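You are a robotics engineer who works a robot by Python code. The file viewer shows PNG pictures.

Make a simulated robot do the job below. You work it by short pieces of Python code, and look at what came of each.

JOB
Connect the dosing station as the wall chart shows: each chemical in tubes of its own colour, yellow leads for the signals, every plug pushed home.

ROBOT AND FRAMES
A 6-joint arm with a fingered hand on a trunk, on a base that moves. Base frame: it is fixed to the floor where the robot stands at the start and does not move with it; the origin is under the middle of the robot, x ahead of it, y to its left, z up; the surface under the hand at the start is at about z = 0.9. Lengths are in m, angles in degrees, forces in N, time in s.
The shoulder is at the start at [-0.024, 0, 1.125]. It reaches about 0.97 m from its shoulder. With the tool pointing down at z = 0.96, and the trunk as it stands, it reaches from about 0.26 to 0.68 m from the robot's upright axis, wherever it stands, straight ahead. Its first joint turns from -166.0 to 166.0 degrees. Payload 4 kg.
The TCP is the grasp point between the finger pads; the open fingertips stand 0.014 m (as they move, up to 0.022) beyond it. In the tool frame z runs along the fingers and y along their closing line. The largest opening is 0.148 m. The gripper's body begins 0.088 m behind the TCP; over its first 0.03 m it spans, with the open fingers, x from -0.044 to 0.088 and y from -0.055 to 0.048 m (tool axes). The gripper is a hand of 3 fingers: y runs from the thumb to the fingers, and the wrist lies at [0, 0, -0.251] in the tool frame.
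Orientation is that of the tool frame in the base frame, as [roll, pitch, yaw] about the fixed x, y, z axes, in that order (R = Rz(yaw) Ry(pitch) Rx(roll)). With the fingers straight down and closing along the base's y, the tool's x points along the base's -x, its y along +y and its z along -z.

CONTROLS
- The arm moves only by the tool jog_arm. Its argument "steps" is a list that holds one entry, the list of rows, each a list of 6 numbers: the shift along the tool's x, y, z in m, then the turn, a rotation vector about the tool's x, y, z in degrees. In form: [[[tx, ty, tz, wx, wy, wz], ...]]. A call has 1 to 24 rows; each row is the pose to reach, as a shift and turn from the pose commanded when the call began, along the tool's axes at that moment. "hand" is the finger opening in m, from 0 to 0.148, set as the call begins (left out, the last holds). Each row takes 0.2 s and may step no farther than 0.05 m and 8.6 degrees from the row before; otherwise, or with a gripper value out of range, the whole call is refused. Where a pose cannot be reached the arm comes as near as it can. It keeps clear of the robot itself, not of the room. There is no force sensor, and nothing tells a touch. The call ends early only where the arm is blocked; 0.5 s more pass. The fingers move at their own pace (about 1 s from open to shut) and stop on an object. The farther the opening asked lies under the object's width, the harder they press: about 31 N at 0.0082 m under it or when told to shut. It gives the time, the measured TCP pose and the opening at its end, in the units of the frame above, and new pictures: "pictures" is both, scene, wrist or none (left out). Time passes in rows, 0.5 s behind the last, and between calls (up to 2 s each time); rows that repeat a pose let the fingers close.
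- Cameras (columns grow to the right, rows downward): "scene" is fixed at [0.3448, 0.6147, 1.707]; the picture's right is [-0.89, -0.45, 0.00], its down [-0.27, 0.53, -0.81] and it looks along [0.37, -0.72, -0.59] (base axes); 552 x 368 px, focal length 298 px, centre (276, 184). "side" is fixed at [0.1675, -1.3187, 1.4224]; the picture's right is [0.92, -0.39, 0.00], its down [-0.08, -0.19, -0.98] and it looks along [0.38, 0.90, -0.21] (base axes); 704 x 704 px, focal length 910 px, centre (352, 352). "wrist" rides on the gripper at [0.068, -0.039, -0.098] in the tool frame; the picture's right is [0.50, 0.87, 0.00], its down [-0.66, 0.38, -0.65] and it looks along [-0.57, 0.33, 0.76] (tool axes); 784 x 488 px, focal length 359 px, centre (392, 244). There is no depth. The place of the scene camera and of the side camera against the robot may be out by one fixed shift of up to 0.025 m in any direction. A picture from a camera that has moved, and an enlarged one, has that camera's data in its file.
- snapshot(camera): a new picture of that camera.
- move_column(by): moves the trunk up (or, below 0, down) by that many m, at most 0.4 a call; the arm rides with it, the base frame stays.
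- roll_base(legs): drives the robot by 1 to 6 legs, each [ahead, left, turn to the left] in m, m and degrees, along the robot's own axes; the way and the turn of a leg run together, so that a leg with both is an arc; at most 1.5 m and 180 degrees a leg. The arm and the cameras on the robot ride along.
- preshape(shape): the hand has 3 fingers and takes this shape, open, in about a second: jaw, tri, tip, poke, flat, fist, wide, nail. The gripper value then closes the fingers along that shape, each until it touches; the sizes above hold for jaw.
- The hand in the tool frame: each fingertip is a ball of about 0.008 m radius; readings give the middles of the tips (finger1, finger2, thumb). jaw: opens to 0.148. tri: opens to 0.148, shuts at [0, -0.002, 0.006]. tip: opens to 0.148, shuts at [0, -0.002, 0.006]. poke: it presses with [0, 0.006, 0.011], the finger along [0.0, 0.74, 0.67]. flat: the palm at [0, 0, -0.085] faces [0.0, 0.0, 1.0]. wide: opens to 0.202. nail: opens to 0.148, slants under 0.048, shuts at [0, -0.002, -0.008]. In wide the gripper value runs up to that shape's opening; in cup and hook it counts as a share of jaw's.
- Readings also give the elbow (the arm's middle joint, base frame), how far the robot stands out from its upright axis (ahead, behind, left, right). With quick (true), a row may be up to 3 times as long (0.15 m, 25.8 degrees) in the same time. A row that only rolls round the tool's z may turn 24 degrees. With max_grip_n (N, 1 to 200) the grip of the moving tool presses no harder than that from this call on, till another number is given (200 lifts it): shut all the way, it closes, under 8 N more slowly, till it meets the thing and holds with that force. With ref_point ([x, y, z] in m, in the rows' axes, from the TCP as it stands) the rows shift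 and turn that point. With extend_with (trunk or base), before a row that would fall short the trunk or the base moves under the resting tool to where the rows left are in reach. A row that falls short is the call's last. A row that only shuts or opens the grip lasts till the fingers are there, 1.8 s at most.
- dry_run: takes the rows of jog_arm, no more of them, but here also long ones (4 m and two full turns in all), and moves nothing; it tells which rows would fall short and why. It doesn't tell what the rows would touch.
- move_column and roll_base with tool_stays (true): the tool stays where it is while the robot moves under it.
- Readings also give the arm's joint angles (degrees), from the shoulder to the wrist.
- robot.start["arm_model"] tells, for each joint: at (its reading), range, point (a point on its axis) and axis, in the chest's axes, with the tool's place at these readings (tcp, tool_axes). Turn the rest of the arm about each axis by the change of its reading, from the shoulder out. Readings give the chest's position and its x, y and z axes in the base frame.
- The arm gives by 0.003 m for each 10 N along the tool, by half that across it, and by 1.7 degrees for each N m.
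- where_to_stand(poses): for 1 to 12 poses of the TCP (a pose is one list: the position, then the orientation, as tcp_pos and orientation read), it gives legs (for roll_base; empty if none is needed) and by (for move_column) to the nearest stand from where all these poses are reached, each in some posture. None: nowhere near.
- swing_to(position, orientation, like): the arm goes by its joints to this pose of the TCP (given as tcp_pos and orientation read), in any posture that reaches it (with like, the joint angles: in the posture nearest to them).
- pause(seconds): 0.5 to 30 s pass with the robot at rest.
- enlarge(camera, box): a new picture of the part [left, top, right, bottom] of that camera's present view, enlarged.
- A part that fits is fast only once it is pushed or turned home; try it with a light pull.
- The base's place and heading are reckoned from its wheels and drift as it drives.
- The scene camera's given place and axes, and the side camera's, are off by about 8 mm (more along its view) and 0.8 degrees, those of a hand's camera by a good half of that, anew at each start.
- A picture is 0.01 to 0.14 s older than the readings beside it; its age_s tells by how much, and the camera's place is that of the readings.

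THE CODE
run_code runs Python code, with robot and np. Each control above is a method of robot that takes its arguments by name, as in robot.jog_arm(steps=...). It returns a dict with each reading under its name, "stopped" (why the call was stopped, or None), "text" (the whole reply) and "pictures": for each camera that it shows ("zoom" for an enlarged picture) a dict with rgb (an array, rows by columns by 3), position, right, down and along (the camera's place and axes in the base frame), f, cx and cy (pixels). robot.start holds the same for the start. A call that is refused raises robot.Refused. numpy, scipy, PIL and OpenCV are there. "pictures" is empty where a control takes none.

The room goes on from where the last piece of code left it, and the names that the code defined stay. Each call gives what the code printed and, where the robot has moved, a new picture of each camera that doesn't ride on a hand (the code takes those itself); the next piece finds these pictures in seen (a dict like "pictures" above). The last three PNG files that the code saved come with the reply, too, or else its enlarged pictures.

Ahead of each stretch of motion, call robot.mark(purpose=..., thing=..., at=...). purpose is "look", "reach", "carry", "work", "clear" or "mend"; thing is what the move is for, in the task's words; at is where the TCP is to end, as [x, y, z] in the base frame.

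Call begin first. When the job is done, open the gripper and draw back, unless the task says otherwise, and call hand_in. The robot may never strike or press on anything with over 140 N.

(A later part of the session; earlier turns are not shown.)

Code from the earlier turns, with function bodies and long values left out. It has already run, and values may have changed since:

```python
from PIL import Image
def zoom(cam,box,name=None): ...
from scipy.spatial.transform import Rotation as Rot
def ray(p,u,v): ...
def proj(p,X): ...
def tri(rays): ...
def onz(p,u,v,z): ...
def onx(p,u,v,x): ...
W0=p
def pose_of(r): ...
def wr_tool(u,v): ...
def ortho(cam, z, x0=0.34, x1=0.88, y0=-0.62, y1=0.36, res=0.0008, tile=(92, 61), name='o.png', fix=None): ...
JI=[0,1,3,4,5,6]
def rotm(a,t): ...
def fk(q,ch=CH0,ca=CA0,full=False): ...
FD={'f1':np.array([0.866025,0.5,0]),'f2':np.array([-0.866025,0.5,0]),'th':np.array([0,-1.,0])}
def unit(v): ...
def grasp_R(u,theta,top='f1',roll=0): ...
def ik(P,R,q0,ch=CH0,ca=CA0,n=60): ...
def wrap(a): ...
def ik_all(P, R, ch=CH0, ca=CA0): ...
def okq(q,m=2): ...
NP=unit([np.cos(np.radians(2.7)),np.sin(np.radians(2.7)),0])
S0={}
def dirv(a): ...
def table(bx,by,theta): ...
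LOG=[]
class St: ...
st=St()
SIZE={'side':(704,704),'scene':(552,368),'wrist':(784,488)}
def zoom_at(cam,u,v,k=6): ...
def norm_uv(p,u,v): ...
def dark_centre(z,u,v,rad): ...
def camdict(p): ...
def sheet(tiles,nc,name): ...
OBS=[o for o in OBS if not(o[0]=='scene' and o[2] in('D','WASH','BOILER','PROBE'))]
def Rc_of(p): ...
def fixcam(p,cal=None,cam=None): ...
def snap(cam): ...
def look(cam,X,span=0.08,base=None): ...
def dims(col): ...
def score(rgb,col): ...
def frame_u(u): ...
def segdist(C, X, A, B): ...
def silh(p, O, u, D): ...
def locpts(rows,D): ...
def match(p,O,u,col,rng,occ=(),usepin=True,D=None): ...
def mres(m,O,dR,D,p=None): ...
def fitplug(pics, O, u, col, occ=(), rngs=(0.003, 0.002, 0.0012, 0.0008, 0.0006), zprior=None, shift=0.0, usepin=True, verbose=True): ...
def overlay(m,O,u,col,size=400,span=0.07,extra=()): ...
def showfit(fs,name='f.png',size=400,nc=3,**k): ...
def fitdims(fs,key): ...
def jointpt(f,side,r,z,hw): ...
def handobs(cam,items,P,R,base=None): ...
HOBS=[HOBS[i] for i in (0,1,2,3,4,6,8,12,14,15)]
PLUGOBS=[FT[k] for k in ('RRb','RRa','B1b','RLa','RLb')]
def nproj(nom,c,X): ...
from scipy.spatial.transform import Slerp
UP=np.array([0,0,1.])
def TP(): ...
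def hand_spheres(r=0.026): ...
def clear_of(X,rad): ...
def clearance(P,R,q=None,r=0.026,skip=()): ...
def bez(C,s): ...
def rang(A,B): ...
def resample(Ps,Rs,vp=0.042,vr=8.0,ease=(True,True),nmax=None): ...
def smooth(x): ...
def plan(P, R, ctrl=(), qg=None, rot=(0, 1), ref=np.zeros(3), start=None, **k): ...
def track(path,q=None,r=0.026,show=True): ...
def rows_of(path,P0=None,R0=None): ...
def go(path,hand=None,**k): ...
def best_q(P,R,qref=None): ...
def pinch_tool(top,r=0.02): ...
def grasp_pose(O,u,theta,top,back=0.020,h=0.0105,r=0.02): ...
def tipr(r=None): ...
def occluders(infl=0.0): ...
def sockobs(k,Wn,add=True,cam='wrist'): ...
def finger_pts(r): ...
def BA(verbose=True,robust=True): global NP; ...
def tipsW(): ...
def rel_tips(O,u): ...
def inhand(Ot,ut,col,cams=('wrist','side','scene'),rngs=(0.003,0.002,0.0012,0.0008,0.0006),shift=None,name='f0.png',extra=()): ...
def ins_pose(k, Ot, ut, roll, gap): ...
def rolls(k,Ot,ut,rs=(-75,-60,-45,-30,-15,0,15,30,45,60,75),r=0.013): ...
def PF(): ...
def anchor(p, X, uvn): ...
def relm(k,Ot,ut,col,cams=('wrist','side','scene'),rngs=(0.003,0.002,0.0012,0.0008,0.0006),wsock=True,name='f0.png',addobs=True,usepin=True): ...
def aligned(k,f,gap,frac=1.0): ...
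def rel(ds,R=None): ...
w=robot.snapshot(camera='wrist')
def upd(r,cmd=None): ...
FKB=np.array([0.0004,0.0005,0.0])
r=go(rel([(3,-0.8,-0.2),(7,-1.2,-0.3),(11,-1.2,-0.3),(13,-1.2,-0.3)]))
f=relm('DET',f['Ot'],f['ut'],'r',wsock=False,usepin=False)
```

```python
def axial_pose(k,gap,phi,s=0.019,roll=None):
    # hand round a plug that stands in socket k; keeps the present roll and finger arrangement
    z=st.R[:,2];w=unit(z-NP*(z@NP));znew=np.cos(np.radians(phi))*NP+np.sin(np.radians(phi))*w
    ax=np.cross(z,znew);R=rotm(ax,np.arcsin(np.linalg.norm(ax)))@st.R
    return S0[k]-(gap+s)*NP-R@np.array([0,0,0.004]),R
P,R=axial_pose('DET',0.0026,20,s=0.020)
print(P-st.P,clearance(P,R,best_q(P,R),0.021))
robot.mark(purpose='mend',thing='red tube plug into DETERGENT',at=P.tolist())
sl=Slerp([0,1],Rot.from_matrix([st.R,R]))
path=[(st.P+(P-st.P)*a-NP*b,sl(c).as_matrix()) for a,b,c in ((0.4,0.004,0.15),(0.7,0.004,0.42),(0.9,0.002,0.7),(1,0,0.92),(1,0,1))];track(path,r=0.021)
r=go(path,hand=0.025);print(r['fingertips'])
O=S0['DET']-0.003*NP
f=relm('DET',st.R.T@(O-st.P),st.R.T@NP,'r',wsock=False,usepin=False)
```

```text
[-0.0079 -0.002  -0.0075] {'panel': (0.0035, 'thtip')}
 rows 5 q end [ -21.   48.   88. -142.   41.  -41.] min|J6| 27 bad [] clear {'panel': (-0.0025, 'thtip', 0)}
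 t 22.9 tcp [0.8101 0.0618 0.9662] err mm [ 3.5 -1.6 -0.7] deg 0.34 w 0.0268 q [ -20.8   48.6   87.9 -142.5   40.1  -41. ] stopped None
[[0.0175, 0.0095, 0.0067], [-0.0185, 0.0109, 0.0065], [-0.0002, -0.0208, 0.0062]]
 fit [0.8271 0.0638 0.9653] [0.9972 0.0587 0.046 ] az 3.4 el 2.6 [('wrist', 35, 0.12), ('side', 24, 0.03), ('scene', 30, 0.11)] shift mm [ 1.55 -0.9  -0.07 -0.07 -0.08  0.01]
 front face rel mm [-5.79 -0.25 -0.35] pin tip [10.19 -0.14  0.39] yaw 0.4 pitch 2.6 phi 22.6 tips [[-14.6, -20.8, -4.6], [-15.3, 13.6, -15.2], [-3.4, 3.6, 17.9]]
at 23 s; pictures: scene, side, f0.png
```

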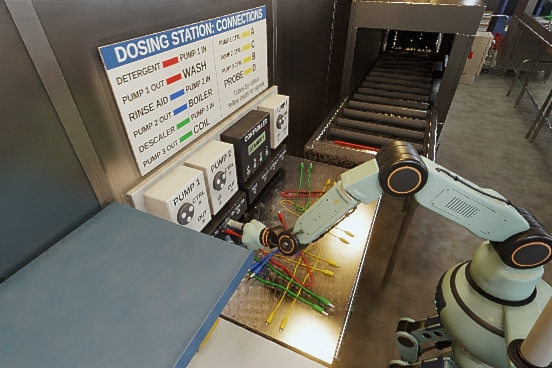

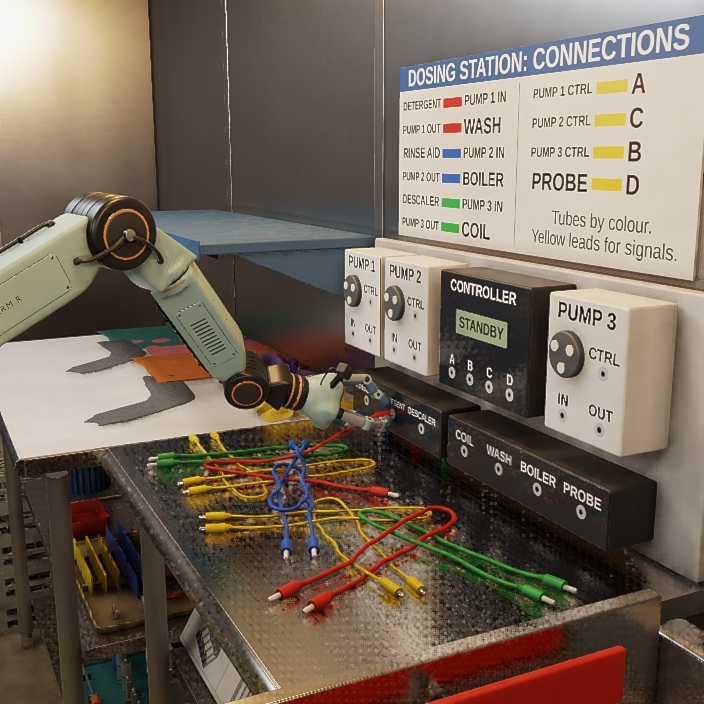

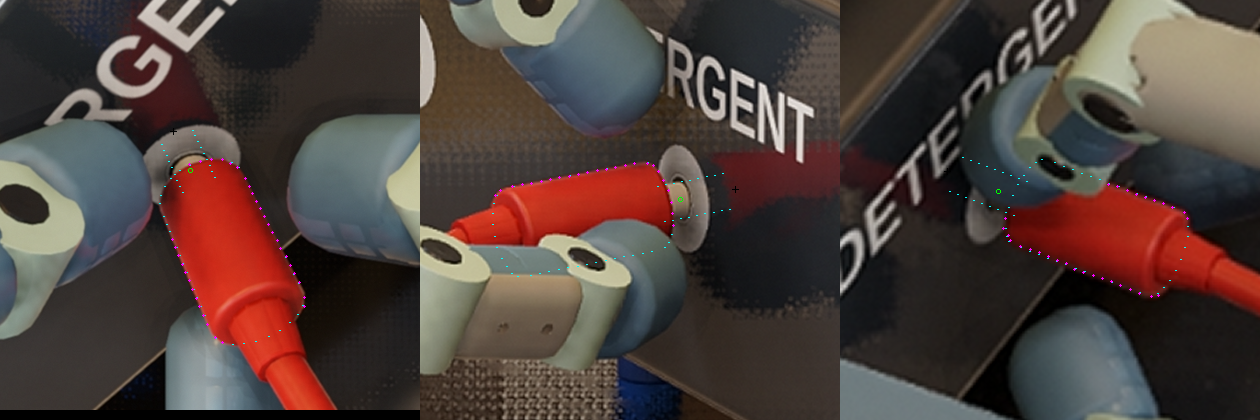

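```python
r=go(rel([(-4,0.8,0.4),(-6.5,1.2,0.6)]))
r=robot.jog_arm(steps=[[[0,0,0,0,0,0]]],hand=0.0,max_grip_n=200);upd(r);print(r['time'],r['width'],r['fingertips'],st.P)
O=S0['DET']-0.0058*NP
f=relm('DET',st.R.T@(O-st.P),st.R.T@NP,'r',wsock=False,usepin=False,name='f1.png')
robot.mark(purpose='work',thing='red tube plug into DETERGENT',at=(st.P+0.006*NP).tolist())
r=go(rel([(3,0,0),(6,0,0),(8.5,0,0),(10,0,0)]));print(r['fingertips'])
O=S0['DET']-0.001*NP
f=relm('DET',st.R.T@(O-st.P),st.R.T@NP,'r',wsock=False,usepin=False)
```

```text
t 23.6 tcp [0.8021 0.0628 0.9673] err mm [-1.4  0.2  0.4] deg 0.1 w 0.0261 q [ -21.2   47.9   89.6 -142.7   41.   -40.5] stopped None
25.1 0.0122 [[0.0123, 0.0055, 0.0044], [-0.0112, 0.0047, 0.0051], [0.0008, -0.01, 0.0043]] [0.8031 0.0636 0.9676]
 fit [0.8269 0.0636 0.9653] [0.9981 0.0488 0.0375] az 2.8 el 2.1 [('wrist', 10, 0.04), ('side', 17, 0.03), ('scene', 15, 0.06)] shift mm [-1.16  0.12  0.01  0.04  0.11 -0.06]
 front face rel mm [-5.98 -0.41 -0.31] pin tip [10.01 -0.46  0.29] yaw -0.2 pitch 2.1 phi 21.9 tips [[-21.6, -12.5, -0.1], [-20.8, 10.3, -5.8], [-15.9, 2.4, 10.7]]
 t 26.3 tcp [0.8062 0.0637 0.9678] err mm [-6.9 -0.4  0.3] deg 0.1 w 0.0134 q [ -21.1   48.4   88.3 -142.2   40.3  -41.2] stopped None
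[[0.0126, 0.0069, 0.0047], [-0.0122, 0.0058, 0.0052], [0.0007, -0.0085, 0.0031]]
 fit [0.8273 0.0645 0.965 ] [0.9954 0.0918 0.0287] az 5.3 el 1.6 [('wrist', 11, 0.05), ('side', 15, 0.03), ('scene', 13, 0.12)] shift mm [ 0.93 -0.9  -0.03 -0.04 -0.08  0.16]
 front face rel mm [-5.54  0.4  -0.57] pin tip [10.44  1.04 -0.11] yaw 2.3 pitch 1.6 phi 22.3 tips [[-19.8, -13.2, -1.1], [-18.0, 10.9, -6.9], [-15.0, 2.1, 10.1]]
at 26 s; pictures: scene, side, f1.png, f0.png
```

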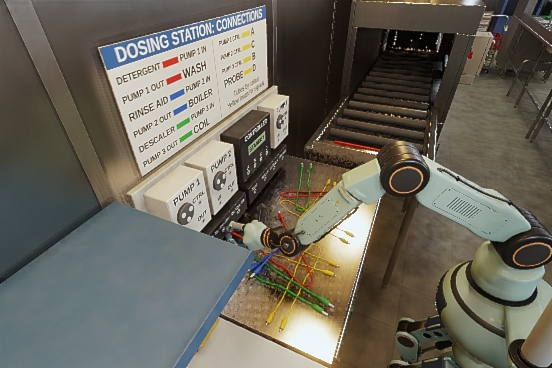

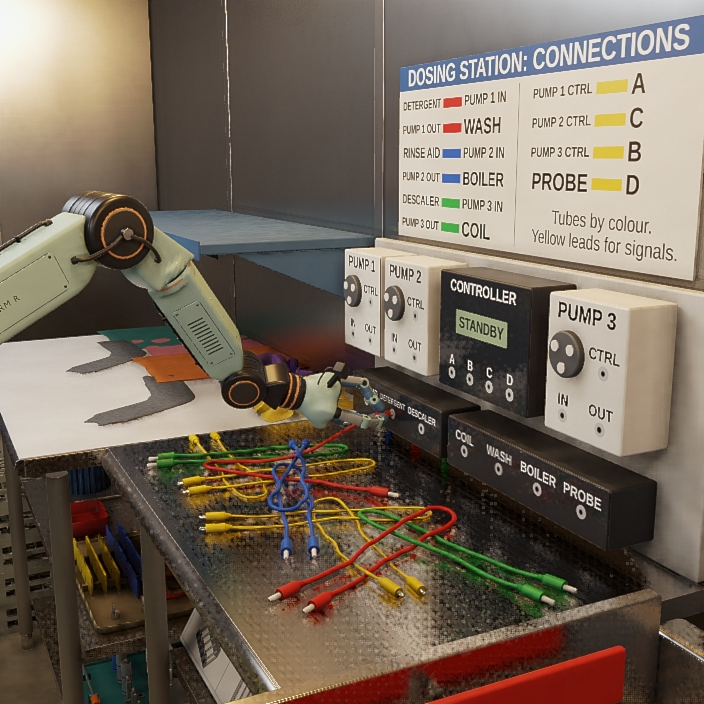

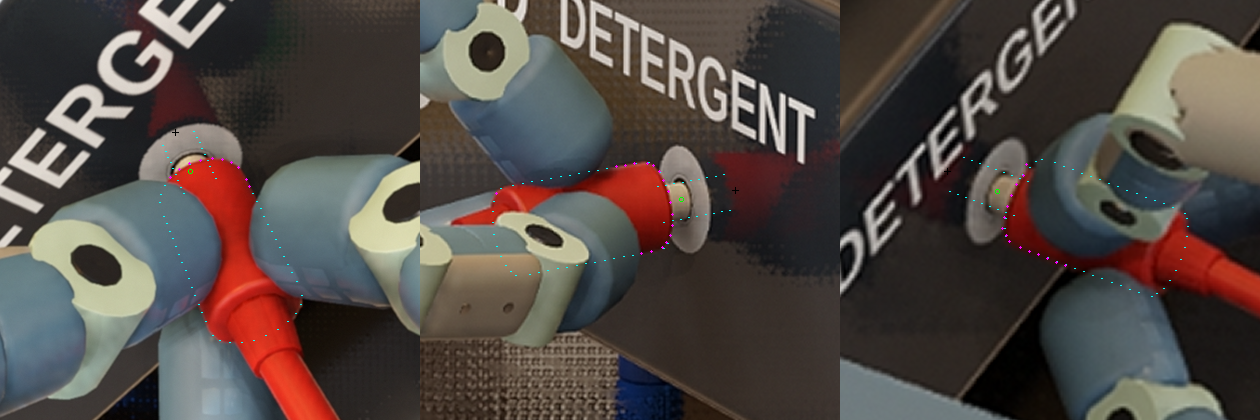

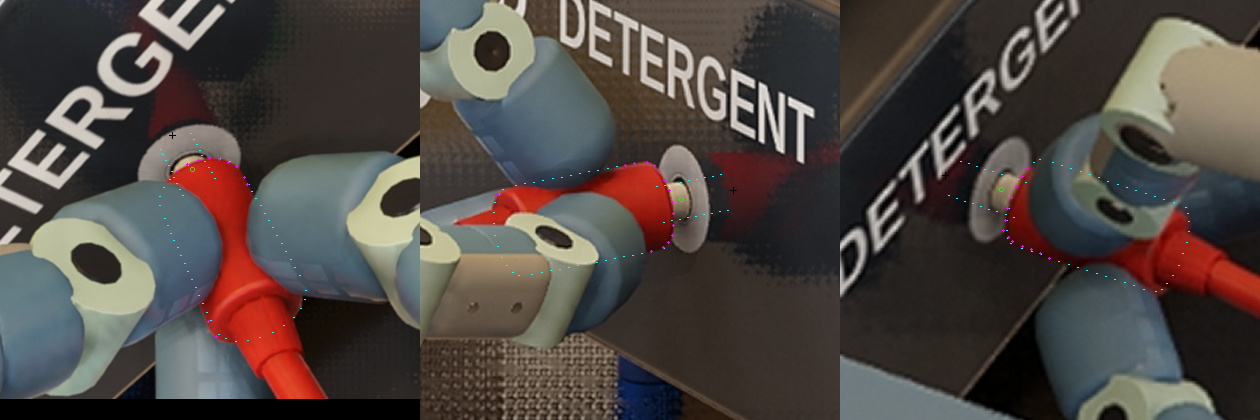

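```python
Pb=st.P.copy()
r=go(rel([(2.5,0,0),(5,0,0),(6.5,0,0)]));print(r['fingertips'],(st.P-Pb)*1e3)
O=S0['DET']-0.004*NP
f=relm('DET',st.R.T@(O-st.P),st.R.T@NP,'r',wsock=False,usepin=False)
Image.fromarray(look('side',S0['DET']-0.008*NP,0.04)['rgb']).save('z0.png')
```

```text
t 27.1 tcp [0.8117 0.0645 0.9686] err mm [-1.   0.4  0.7] deg 0.1 w 0.0135 q [ -20.9   48.9   86.9 -141.7   39.5  -41.9] stopped None
[[0.0118, 0.006, 0.0053], [-0.011, 0.0054, 0.0048], [0.0007, -0.0085, 0.0031]] [5.4797 0.7525 0.7279]
 fit [0.8328 0.0645 0.9653] [0.9969 0.0758 0.0191] az 4.3 el 1.1 [('wrist', 9, 0.04), ('side', 15, 0.04), ('scene', 12, 0.05)] shift mm [ 1.04 -0.37 -0.01 -0.05 -0.08  0.11]
 front face rel mm [-0.05  0.2  -0.36] pin tip [15.95  0.58 -0.05] yaw 1.4 pitch 1.1 phi 21.6 tips [[-18.6, -11.9, -0.4], [-18.3, 10.3, -5.7], [-15.1, 2.5, 10.5]]
at 27 s; pictures: scene, side, f0.png, z0.png
```

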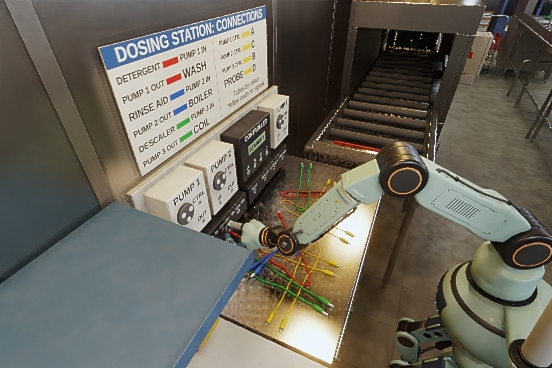

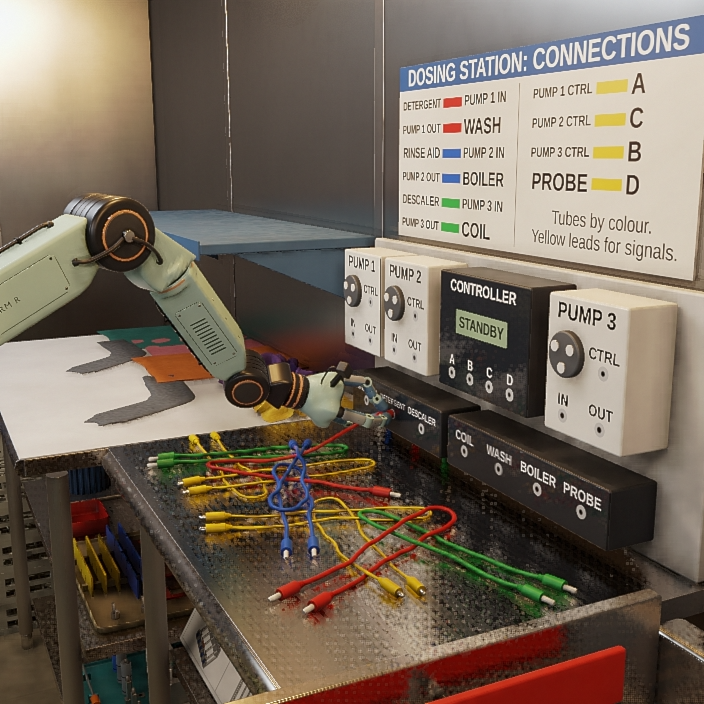

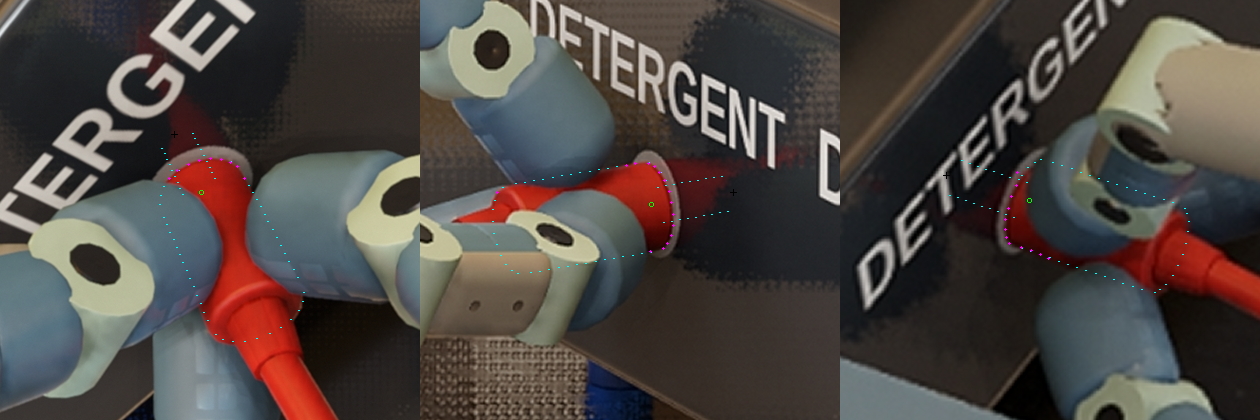

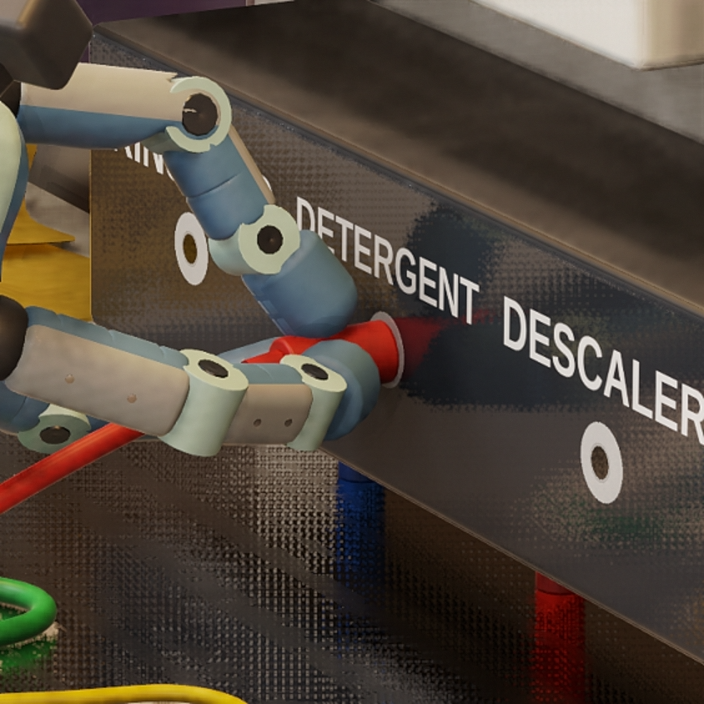

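```python
Pb=st.P.copy()
r=go(rel([(-4,0,0),(-8,0,0),(-10,0,0),(-11.5,0,0)]),max_grip_n=3);print(r['fingertips'],(st.P-Pb)*1e3)
O=S0['DET']-0.000*NP
f=relm('DET',st.R.T@(O-st.P),st.R.T@NP,'r',wsock=False,usepin=False)
```

```text
t 28.7 tcp [0.8087 0.0634 0.9678] err mm [ 8.5 -0.4 -0.7] deg 0.2 w 0.0132 q [ -21.    48.5   88.2 -142.5   40.5  -40.9] stopped None
[[0.0129, 0.0059, 0.006], [-0.013, 0.0054, 0.0057], [0.0008, -0.0116, 0.005]] [-2.9776 -1.0271 -0.7358]
 fit [0.8328 0.0641 0.9653] [0.9984 0.0468 0.031 ] az 2.7 el 1.8 [('wrist', 10, 0.02), ('side', 18, 0.05), ('scene', 13, 0.05)] shift mm [-0.39 -0.63 -0.02  0.02  0.01  0.02]
 front face rel mm [-0.07 -0.25 -0.29] pin tip [15.92 -0.33  0.21] yaw -0.3 pitch 1.8 phi 21.5 tips [[-20.6, -14.0, -0.8], [-20.8, 11.2, -7.0], [-15.1, 2.1, 12.1]]
at 29 s; pictures: scene, side, f0.png
```

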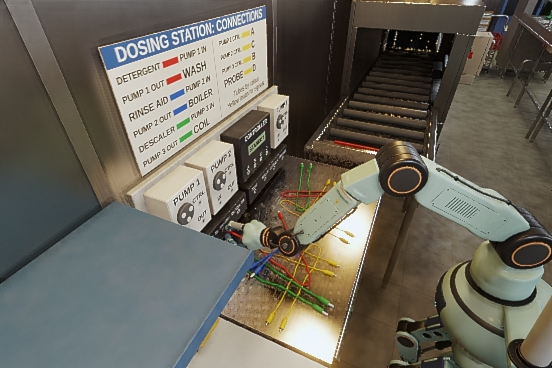

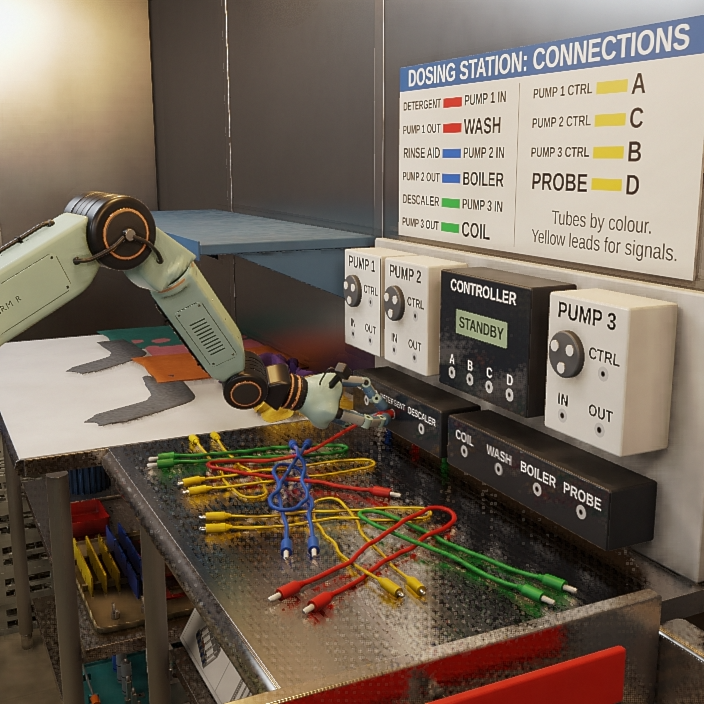

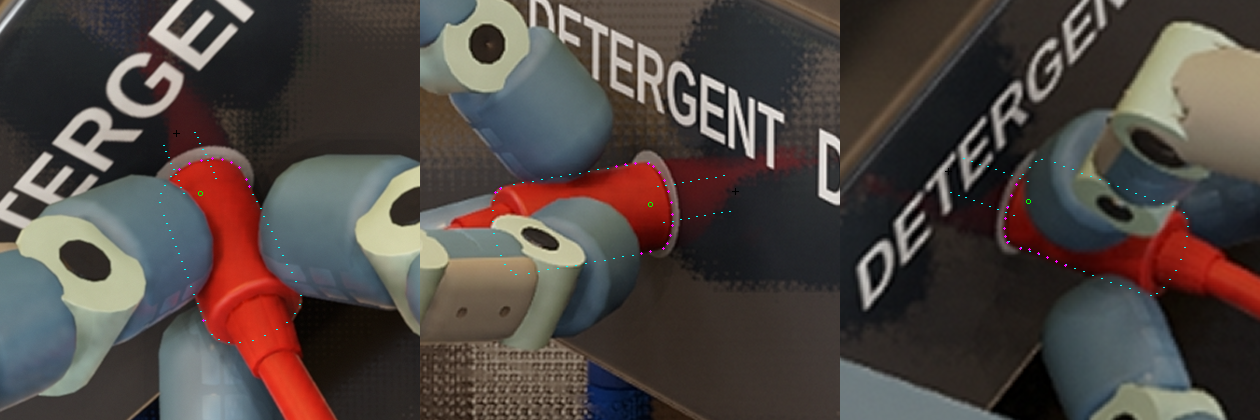

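```python
DONE={'DET':'r'}
X=np.array([0.67,0.10,0.915])
a=look('side',X,0.14);b=look('scene',X,0.16)
Image.fromarray(a['rgb']).save('z0.png');Image.fromarray(b['rgb']).save('z1.png')
def fx(cam): return lambda p: fixcam(dict(p,cam=cam))
o1=ortho('scene',0.906,name='o1.png',fix=fx('scene'))
```

```text
at 29 s; pictures: z0.png, z1.png, o1.png
```

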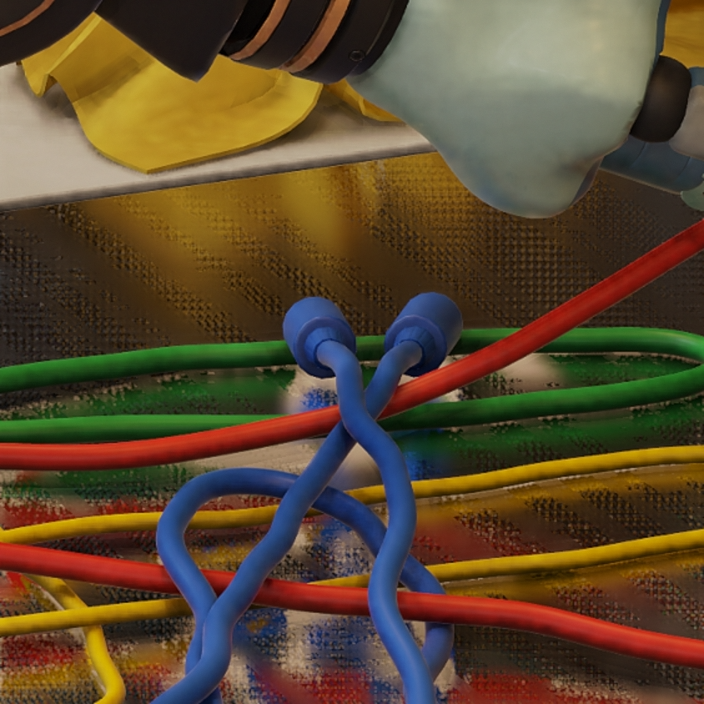

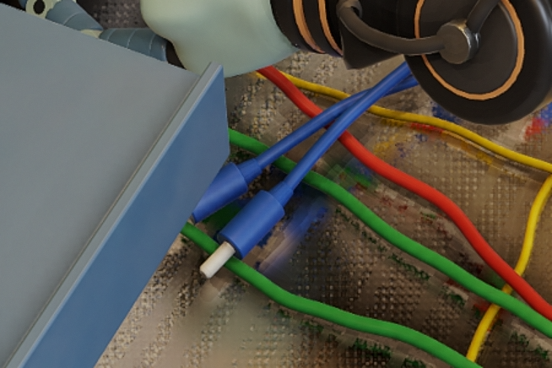

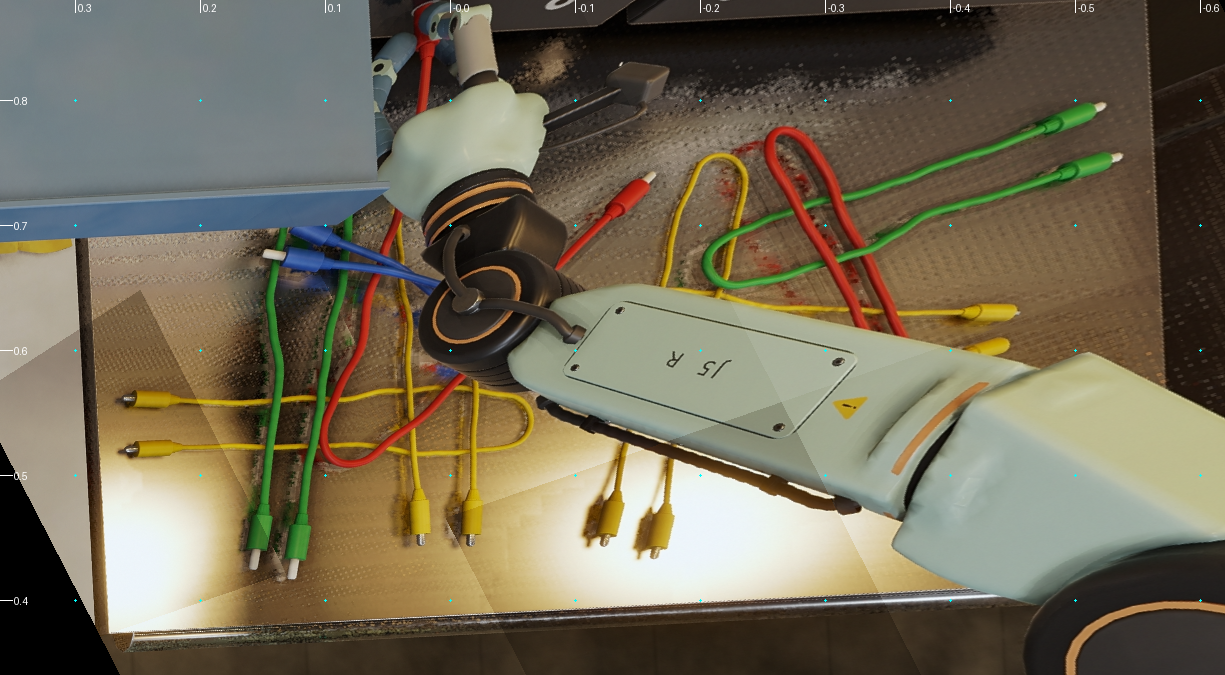

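```python
def fit_table(O,u,col,cams=('side','scene'),span=0.075,rngs=(0.004,0.003,0.002,0.0012,0.0008,0.0006),zprior=None,Wn=None,occ=(),wshift=0.001):
    pics=[look(c,O,span,Wn if c=='wrist' else None) for c in cams]
    return fitplug(pics,O,u,col,rngs=rngs,shift=[{'wrist':wshift,'side':0.0003,'scene':0.0005}[c] for c in cams],zprior=zprior,occ=occ)
def from_clicks(ra,rb,fa=None,fb=None):
    Xr,e=tri([ra,rb]);print(' rear',Xr,np.round(e,4));return Xr
Xr=from_clicks(ray(a,325,347),ray(b,274,203));Xf=onz(b,228,248,Xr[2]-0.001);print(Xf)
fB2b=fit_table(Xf,unit(Xf-Xr),'b')
Xr=from_clicks(ray(a,415,346),ray(b,236,180));Xf=onz(b,190,217,Xr[2]-0.001);print(Xf)
fB2a=fit_table(Xr+0.026*unit(Xf-Xr),unit(Xf-Xr),'b')
showfit([fB2b,fB2a],'f0.png',nc=2)
```

```text
rear [0.6669 0.1097 0.9138] [0.0003 0.0003]
[0.6728 0.1381 0.9128]
 fit [0.6735 0.1353 0.9101] [ 0.2417  0.9587 -0.1498] az 75.8 el -8.6 [('side', 40, 0.03), ('scene', 53, 0.09)] shift mm [-0.01  0.01 -0.04 -0.04]
 rear [0.688  0.106  0.9125] [0. 0.]
[0.696  0.1312 0.9115]
 fit [0.6998 0.1269 0.9103] [ 0.476   0.8721 -0.1134] az 61.4 el -6.5 [('side', 30, 0.04), ('scene', 26, 0.09)] shift mm [-0.05  0.03 -0.13 -0.11]
at 29 s; pictures: f0.png
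```

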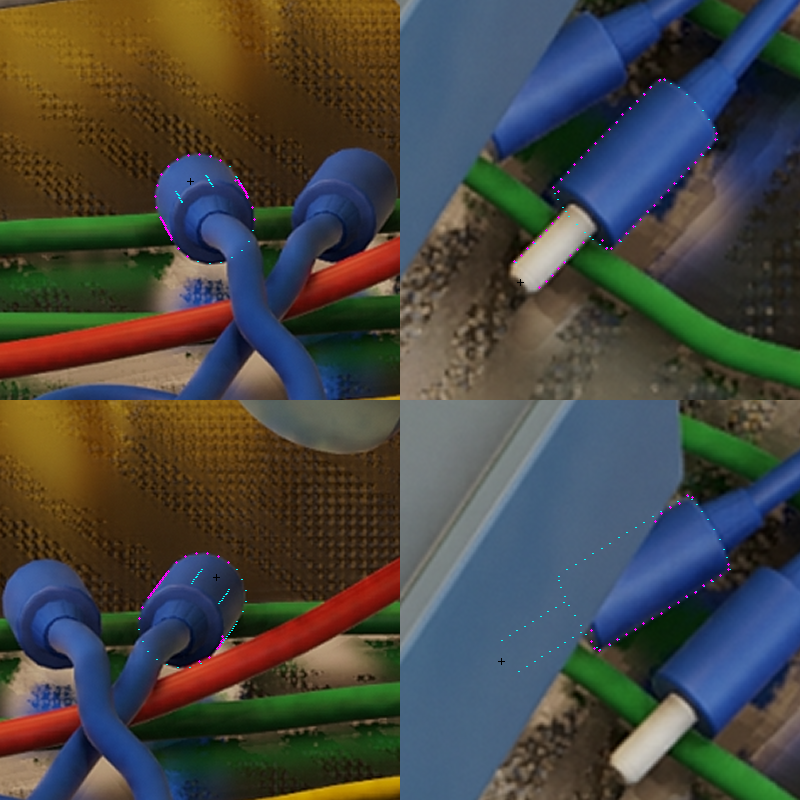

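```python
noms=[o[1] for o in OBS if o[0]=='wrist']+[st.Wn['nom'],camdict(W0)]
L0=[{k:v for k,v in robot.start.items()}]+LOG
for n in noms:
    best=None
    for l in L0:
        P,R=pose_of(l);d=np.linalg.norm(R.T@(n['position']-P)-[0.068,-0.039,-0.098])+0.01*np.linalg.norm(R.T@n['along']-[-0.567,0.327,0.756])
        if best is None or d<best[0]: best=(d,l,P,R)
    d,l,P,R=best;Pf,Rf=fk(np.array(l['joint angles']),np.array(l['chest position']),np.array(l['chest axes']).T)
    print(l['time'],R.T@(n['position']-P),R.T@n['right'],R.T@n['along'],'fk',R.T@(n['position']-Pf),np.degrees(Rot.from_matrix(R.T@Rf).as_rotvec()).round(2))
print([np.round(fk(np.array(l['joint angles']),np.array(l['chest position']),np.array(l['chest axes']).T)[0]-l['tcp_pos'],4).tolist() for l in LOG[10:]])
```

```text
1.6 [ 0.0696 -0.0383 -0.0968] [ 0.5005  0.8657 -0.0003] [-0.5664  0.3278  0.7562] fk [ 0.0703 -0.0387 -0.0966] [-0.06 -0.07 -0.  ]
4.6 [ 0.0693 -0.0384 -0.098 ] [0.5002 0.8658 0.0021] [-0.5669  0.3256  0.7566] fk [ 0.0687 -0.0389 -0.0983] [ 0.02 -0.03 -0.09]
4.6 [ 0.0693 -0.0384 -0.098 ] [0.5002 0.8658 0.0021] [-0.5669  0.3256  0.7566] fk [ 0.0687 -0.0389 -0.0983] [ 0.02 -0.03 -0.09]
17.8 [ 0.0673 -0.0385 -0.0976] [0.4994 0.8663 0.0003] [-0.566   0.3261  0.7571] fk [ 0.067  -0.0388 -0.0977] [-0.04  0.08  0.05]
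26.3 [ 0.0681 -0.039  -0.097 ] [ 0.4997  0.8661 -0.0009] [-0.5657  0.3271  0.757 ] fk [ 0.0691 -0.0387 -0.0963] [-0.13 -0.01 -0.02]
0.0 [ 0.0679 -0.039  -0.0993] [0.4992 0.8665 0.0003] [-0.5675  0.3266  0.7558] fk [ 0.0672 -0.0379 -0.0996] [ 0.    0.01 -0.02]
[[0.0006, -0.0013, 0.0003], [0.0013, -0.001, -0.0014], [0.0005, 0.0007, -0.0013], [0.0011, -0.0002, 0.0014], [-0.0006, 0.0011, 0.0003], [0.0005, -0.0011, 0.0005], [-0.0004, -0.0003, 0.0006]]
at 29 s; pictures: none, as the robot has not moved
```

```python
MP=np.array([0.0682,-0.0388,-0.0977]);_a=unit([-0.5666,0.3271,0.7564]);_r=np.array([0.5,0.866025,0]);_a=unit(_a-_r*(_a@_r));MR=np.stack([_r,np.cross(_a,_r),_a],1)
def wnom(P,R): M=R@MR;return dict(position=P+R@MP,right=M[:,0],down=M[:,1],along=M[:,2])
def fuse(l,nom=None):
    Pm,Rm=pose_of(l);Pf,Rf=fk(np.array(l['joint angles']),np.array(l['chest position']),np.array(l['chest axes']).T);Ps=[Pm,Pf+FKB];Rs=[Rm,Rf]
    if nom is not None: Rw=Rc_of(nom)@MR.T;Rs.append(Rw)
    R=Rot.from_matrix(Rs).mean().as_matrix()
    if nom is not None: Ps.append(nom['position']-R@MP)
    return np.mean(Ps,0),R
FKB=np.array([0.0001,0.0004,0.0])
def upd(r,cmd=None):
    st.r=r;st.q=np.array(r['joint angles'],float);st.ch=np.array(r['chest position']);st.ca=np.array(r['chest axes']).T
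    w=robot.snapshot(camera='wrist')['pictures']['wrist'];st.P,st.R=fuse(r,camdict(w));st.W=w
    LOG.append(dict({k:v for k,v in r.items() if k!='pictures'},P=st.P.copy(),R=st.R.copy()))
def zoom_at(cam,u,v,k=6):
    Wd,H=SIZE[cam];w=int(round(Wd/k));h=int(round(H/k))
    l=int(np.clip(round(u-w/2),0,Wd-w));t=int(np.clip(round(v-h/2),0,H-h))
    z=zoom(cam,[l,t,l+w,t+h]);z['cam']=cam
    if cam=='wrist': z.update(wnom(st.P,st.R))
    return z
def snap(cam):
    p=dict(robot.snapshot(camera=cam)['pictures'][cam]);p['cam']=cam
    if cam=='wrist': p.update(wnom(st.P,st.R))
    return fixcam(p)
# mend the stored wrist views
def renom(n):
    l=min(LOG,key=lambda l:np.linalg.norm(pose_of(l)[1].T@(n['position']-pose_of(l)[0])-MP)+0.01*np.linalg.norm(pose_of(l)[1].T@n['along']-MR[:,2]))
    return fuse(l,n)
OBS=[(c,wnom(*renom(n)),k,uv) if c=='wrist' else (c,n,k,uv) for c,n,k,uv in OBS]
for f_ in PLUGOBS:
    for m in f_['ms']:
        if m['p']['cam']=='wrist': m['p']=dict(m['p'],nom=wnom(*renom(m['p']['nom'])))
hp_={}
for h in HOBS:
    if h['cam']=='wrist': hp_[tuple(h['P'])]=renom(h['nom'])
for h in HOBS:
    h['P'],h['R']=hp_[tuple(h['P'])]
    if h['cam']=='wrist': h['nom']=wnom(h['P'],h['R'])
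upd(st.r)
f=relm('DET',f['Ot'],f['ut'],'r',wsock=False,usepin=False);f['flat']=False;PLUGOBS.append(f)
r_=BA()
def plan(P,R,ctrl=(),qg=None,rot=(0,1),ref=np.zeros(3),start=None,dip=None,vp=0.042,vr=8.0,vq=17,ease=(True,True),dense=False):
    P0,R0,q0=start or (st.P,st.R,st.q);ss=np.linspace(0,1,81);C=[P0+R0@ref]+list(ctrl)+[P+R@ref];fr=np.clip((ss-rot[0])/(rot[1]-rot[0]),0,1)
    if qg is None: Rs=list(Slerp([0,1],Rot.from_matrix([R0,R]))(fr).as_matrix());Ps=[bez(C,s)-r@ref for s,r in zip(ss,Rs)]
    else:
        # wrist joints go evenly; the arm joints follow the place
        Rs=[];Ps=[];q=q0.copy()
        for s,f in zip(ss,fr):
            q[4:]=(q0+(qg-q0)*f)[4:]
            if dip: q[5]+=dip*4*f*(1-f)
            X=bez(C,s)
            for it in range(8):
                p,r,pts,axs=fk(q,st.ch,st.ca,True);x=p+r@ref;J=np.cross(axs[:3],x-pts[:3]).T;dq=np.degrees(J.T@np.linalg.solve(J@J.T+1e-4*np.eye(3),X-x));q[[0,1,3]]+=np.clip(dq,-5,5)
                if np.linalg.norm(X-x)<1e-5: break
            Rs.append(r)
        e0=Rot.from_matrix(Rs[0].T@R0).as_rotvec();e1=Rot.from_matrix(Rs[-1].T@R).as_rotvec()
        Rs=[r@Rot.from_rotvec(e0*(1-s)+e1*s).as_matrix() for r,s in zip(Rs,ss)];Ps=[bez(C,s)-r@ref for s,r in zip(ss,Rs)]
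    if dense: return Ps,Rs
    return resample(Ps,Rs,vp,vr,ease,q0=q0,vq=vq)
def resample(Ps,Rs,vp=0.042,vr=8.0,ease=(True,True),q0=None,vq=17,slow=None):
    d=np.array([max(np.linalg.norm(Ps[i+1]-Ps[i])/vp,rang(Rs[i],Rs[i+1])/vr,1e-9) for i in range(len(Ps)-1)])
    if q0 is not None:
        q=ik(Ps[0],Rs[0],q0,st.ch,st.ca,20)[0]
        for i in range(len(d)):
            qn,_=ik(Ps[i+1],Rs[i+1],q,st.ch,st.ca,20);d[i]=max(d[i],min(1,np.abs(qn-q).max()/vq));q=qn
    if slow is not None: d=d*np.array(slow)[:len(d)]
    L=np.r_[0,np.cumsum(d)];n=1
    while True:
        w=np.ones(n)
        if ease[0]: w=np.minimum(w,0.55+0.45*np.arange(n))
        if ease[1]: w=np.minimum(w,0.35+0.35*np.arange(n)[::-1])
        if w.sum()>=L[-1]: break
        n+=1
    s=np.minimum(np.cumsum(w)/w.sum()*L[-1],L[-1]);sl=Slerp(L,Rot.from_matrix(np.array(Rs)));Ps=np.array(Ps)
    return [(np.array([np.interp(x,L,Ps[:,j]) for j in range(3)]),sl(x).as_matrix()) for x in s]
def grasp_pose(O,u,phi,top,back=0.0245,dz=-0.0015,r=0.0145,roll=0):
    # side fingers close at the plug's rear edge, dz off its axis
    R=grasp_R(u,90-phi,top,roll);X=O-back*u+dz*UP
    return X-R@(-0.5*r*FD[top]+np.array([0,0,0.0045])),R
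fB2b=fitplug([fixcam(p) for p in fB2b['pics']],fB2b['O'],fB2b['u'],'b',rngs=(0.0012,0.0008,0.0006),shift=[0.0003,0.0005])
O,u=fB2b['O'],fB2b['u'];lat=unit(np.cross(u,UP));print(lat)
Pg,Rg=grasp_pose(O,u,38,'th',dz=-0.002);Pp=Pg+0.035*UP-0.008*lat;qg=best_q(Pp,Rg);print(Pg,qg,ik_all(Pp,Rg,st.ch,st.ca))
qg=ik_all(Pp,Rg,st.ch,st.ca)[0]
top_dir=st.R@FD['th']
path=plan(Pp,Rg,ctrl=[st.P-0.025*NP+0.035*top_dir,st.P+[-0.06,0.01,0.07],Pp+[0.01,0,0.06]],qg=qg,rot=(0.12,0.95),dip=-22);qs,_,_=track(path,r=0.022)
for (P,R),q in zip(path,qs): print(P,np.round(q[JI]),np.round(R[:,2],2))
```

```text
fit [0.8328 0.0642 0.9653] [0.9983 0.0526 0.0261] az 3.0 el 1.5 [('wrist', 11, 0.02), ('side', 16, 0.04), ('scene', 14, 0.07)] shift mm [ 0.12 -0.19 -0.01 -0.   -0.02  0.01]
 front face rel mm [-0.05 -0.16 -0.29] pin tip [15.94 -0.15  0.13] yaw 0.0 pitch 1.5 phi 21.4 tips [[-21.3, -14.1, -0.9], [-21.4, 11.0, -7.2], [-15.8, 1.9, 12.0]]
{'sock': (76, 0.61), 'hand': (44, 0.43), 'plug': (823, 0.37), 'prior': (64, 0.34)}
side [ 2.15 15.09  4.74 -5.81  1.28  2.97] sd [1.75 0.98 1.25 0.53 1.43 0.78]
scene [ 1.3  13.91  8.93 -6.72 -9.19  1.34] sd [2.14 1.14 1.29 0.98 1.88 1.02]
wrist [ 0.91 -3.8   0.75 -5.5  -3.19  2.  ] sd [0.39 0.49 0.65 1.39 1.68 1.32]
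panel angle 2.875046511556077 B [ 0.8453 -0.1762  1.0804] sd [0.15 0.61 0.63 0.61 0.61]
plugs [array([ 0.4981, -0.4297,  0.9078]), array([ 0.4727, -0.3884,  0.9077]), array([ 0.517 , -0.2813,  0.9075]), array([ 0.7583, -0.1144,  0.908 ]), array([ 0.7147, -0.1495,  0.908 ]), array([0.8333, 0.0633, 0.9651])]
wp [[-0.4, 0.0, 0.2, -0.0, -0.2, -0.0], [-0.6, -0.6, -0.0, 0.1, -0.2, 0.1], [-0.0, 0.5, 0.1, -0.2, 0.0, 0.0], [0.4, 0.2, 0.1, -0.1, 0.2, 0.0]] [[-0.1, 0.8, 0.2], [0.1, -0.1, 0.0]]
 fit [0.674  0.1348 0.9099] [ 0.2434  0.9583 -0.1496] az 75.8 el -8.6 [('side', 40, 0.03), ('scene', 52, 0.08)] shift mm [-0.01  0.01 -0.03 -0.03]
[ 0.9692 -0.2461  0.    ]
[0.6686 0.1134 0.9198] [  -7.8097   40.3937    0.       85.9694 -119.5146  -45.7897 -112.2646] [array([-7.8097, 40.3937,  0.    , 85.9694, 60.4854, 45.7897, 67.7354]), array([  -7.8097,   40.3937,    0.    ,   85.9694, -119.5146,  -45.7897, -112.2646])]
 rows 43 q end [-8. 40. 86. 60. 46. 68.] min|J6| 21 bad [] clear {'panel': (0.0111, 'thtip', 0)}
[0.7988 0.0668 0.9831] [ -22.   46.   91. -142.   40.  -40.] [ 0.94 -0.04 -0.33]
[0.7962 0.0676 0.9862] [ -22.   45.   90. -137.   38.  -38.] [ 0.93 -0.06 -0.37]
[0.7938 0.0682 0.9888] [ -23.   44.   90. -131.   36.  -35.] [ 0.91 -0.08 -0.4 ]
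[0.7912 0.069  0.9913] [ -23.   43.   89. -126.   34.  -32.] [ 0.9  -0.09 -0.43]
[0.7885 0.0697 0.9936] [ -23.   43.   88. -121.   33.  -29.] [ 0.88 -0.1  -0.46]
[0.7857 0.0705 0.9959] [ -24.   42.   88. -116.   31.  -27.] [ 0.86 -0.11 -0.49]
[0.7827 0.0713 0.9981] [ -24.   41.   88. -111.   30.  -24.] [ 0.85 -0.11 -0.52]
[0.7797 0.0722 1.0001] [ -24.   40.   87. -106.   28.  -21.] [ 0.83 -0.11 -0.55]
[0.7765 0.0731 1.002 ] [ -24.   40.   87. -101.   27.  -18.] [ 0.81 -0.1  -0.57]
[0.7732 0.074  1.0038] [-24.  39.  87. -96.  26. -16.] [ 0.8 -0.1 -0.6]
[0.7697 0.075  1.0055] [-24.  38.  86. -91.  25. -13.] [ 0.78 -0.09 -0.62]
[0.7662 0.0761 1.007 ] [-23.  38.  86. -85.  24. -10.] [ 0.76 -0.08 -0.64]
[0.7626 0.0772 1.0083] [-23.  37.  86. -80.  23.  -8.] [ 0.75 -0.07 -0.66]
[0.7589 0.0784 1.0095] [-23.  37.  86. -75.  23.  -5.] [ 0.73 -0.06 -0.68]
[0.7551 0.0796 1.0106] [-23.  36.  86. -70.  22.  -2.] [ 0.71 -0.05 -0.7 ]
[0.7512 0.0809 1.0114] [-23.  36.  86. -65.  22.   0.] [ 0.7  -0.03 -0.72]
[0.7472 0.0823 1.0121] [-23.  35.  86. -60.  21.   3.] [ 0.68 -0.02 -0.73]
[0.7432 0.0836 1.0126] [-23.  35.  86. -55.  21.   6.] [ 0.66 -0.01 -0.75]
[0.7391 0.0851 1.0129] [-22.  34.  86. -50.  21.   8.] [ 0.65  0.01 -0.76]
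[0.735  0.0866 1.013 ] [-22.  34.  86. -45.  21.  11.] [ 0.63  0.02 -0.78]
[0.7309 0.0881 1.0129] [-22.  33.  86. -40.  21.  14.] [ 0.61  0.04 -0.79]
[0.7268 0.0896 1.0126] [-22.  33.  86. -35.  21.  17.] [ 0.59  0.05 -0.8 ]
[0.7226 0.0912 1.0121] [-21.  33.  86. -30.  22.  19.] [ 0.58  0.07 -0.81]
[0.7185 0.0928 1.0114] [-21.  33.  86. -25.  22.  22.] [ 0.56  0.09 -0.83]
[0.7144 0.0944 1.0104] [-21.  32.  86. -20.  23.  25.] [ 0.54  0.11 -0.84]
[0.7104 0.096  1.0093] [-20.  32.  86. -15.  23.  27.] [ 0.51  0.13 -0.85]
[0.7064 0.0976 1.0079] [-20.  32.  86. -10.  24.  30.] [ 0.49  0.15 -0.86]
[0.7025 0.0992 1.0064] [-20.  32.  86.  -5.  25.  33.] [ 0.47  0.17 -0.87]
[0.6987 0.1007 1.0046] [-19.  32.  86.   0.  26.  35.] [ 0.45  0.19 -0.87]
[0.695  0.1023 1.0026] [-18.  32.  86.   5.  27.  38.] [ 0.42  0.22 -0.88]
[0.6914 0.1037 1.0005] [-18.  33.  85.  10.  28.  41.] [ 0.4   0.25 -0.88]
[0.6879 0.1052 0.9981] [-17.  33.  85.  15.  29.  43.] [ 0.37  0.28 -0.88]
[0.6847 0.1066 0.9956] [-16.  33.  85.  20.  31.  46.] [ 0.35  0.31 -0.88]
[0.6815 0.1079 0.9928] [-15.  33.  85.  25.  32.  49.] [ 0.32  0.35 -0.88]
[0.6785 0.1091 0.9899] [-15.  34.  85.  29.  34.  51.] [ 0.3   0.39 -0.87]
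[0.6758 0.1103 0.9869] [-14.  34.  85.  34.  35.  54.] [ 0.28  0.43 -0.86]
[0.6732 0.1113 0.9836] [-13.  35.  85.  39.  37.  56.] [ 0.25  0.47 -0.85]
[0.6708 0.1123 0.9802] [-12.  36.  85.  43.  39.  59.] [ 0.23  0.51 -0.83]
[0.6686 0.1131 0.9767] [-11.  37.  85.  48.  40.  61.] [ 0.22  0.55 -0.81]
[0.6667 0.1138 0.973 ] [-10.  38.  85.  53.  42.  63.] [ 0.2   0.59 -0.78]
[0.665  0.1144 0.9692] [-9. 39. 86. 57. 44. 66.] [ 0.19  0.64 -0.75]
[0.6639 0.1147 0.9665] [-8. 39. 86. 60. 46. 68.] [ 0.18  0.66 -0.72]
[0.6609 0.1154 0.9548] [-8. 40. 86. 60. 46. 68.] [ 0.17  0.67 -0.73]
at 29 s; pictures: f0.png
```

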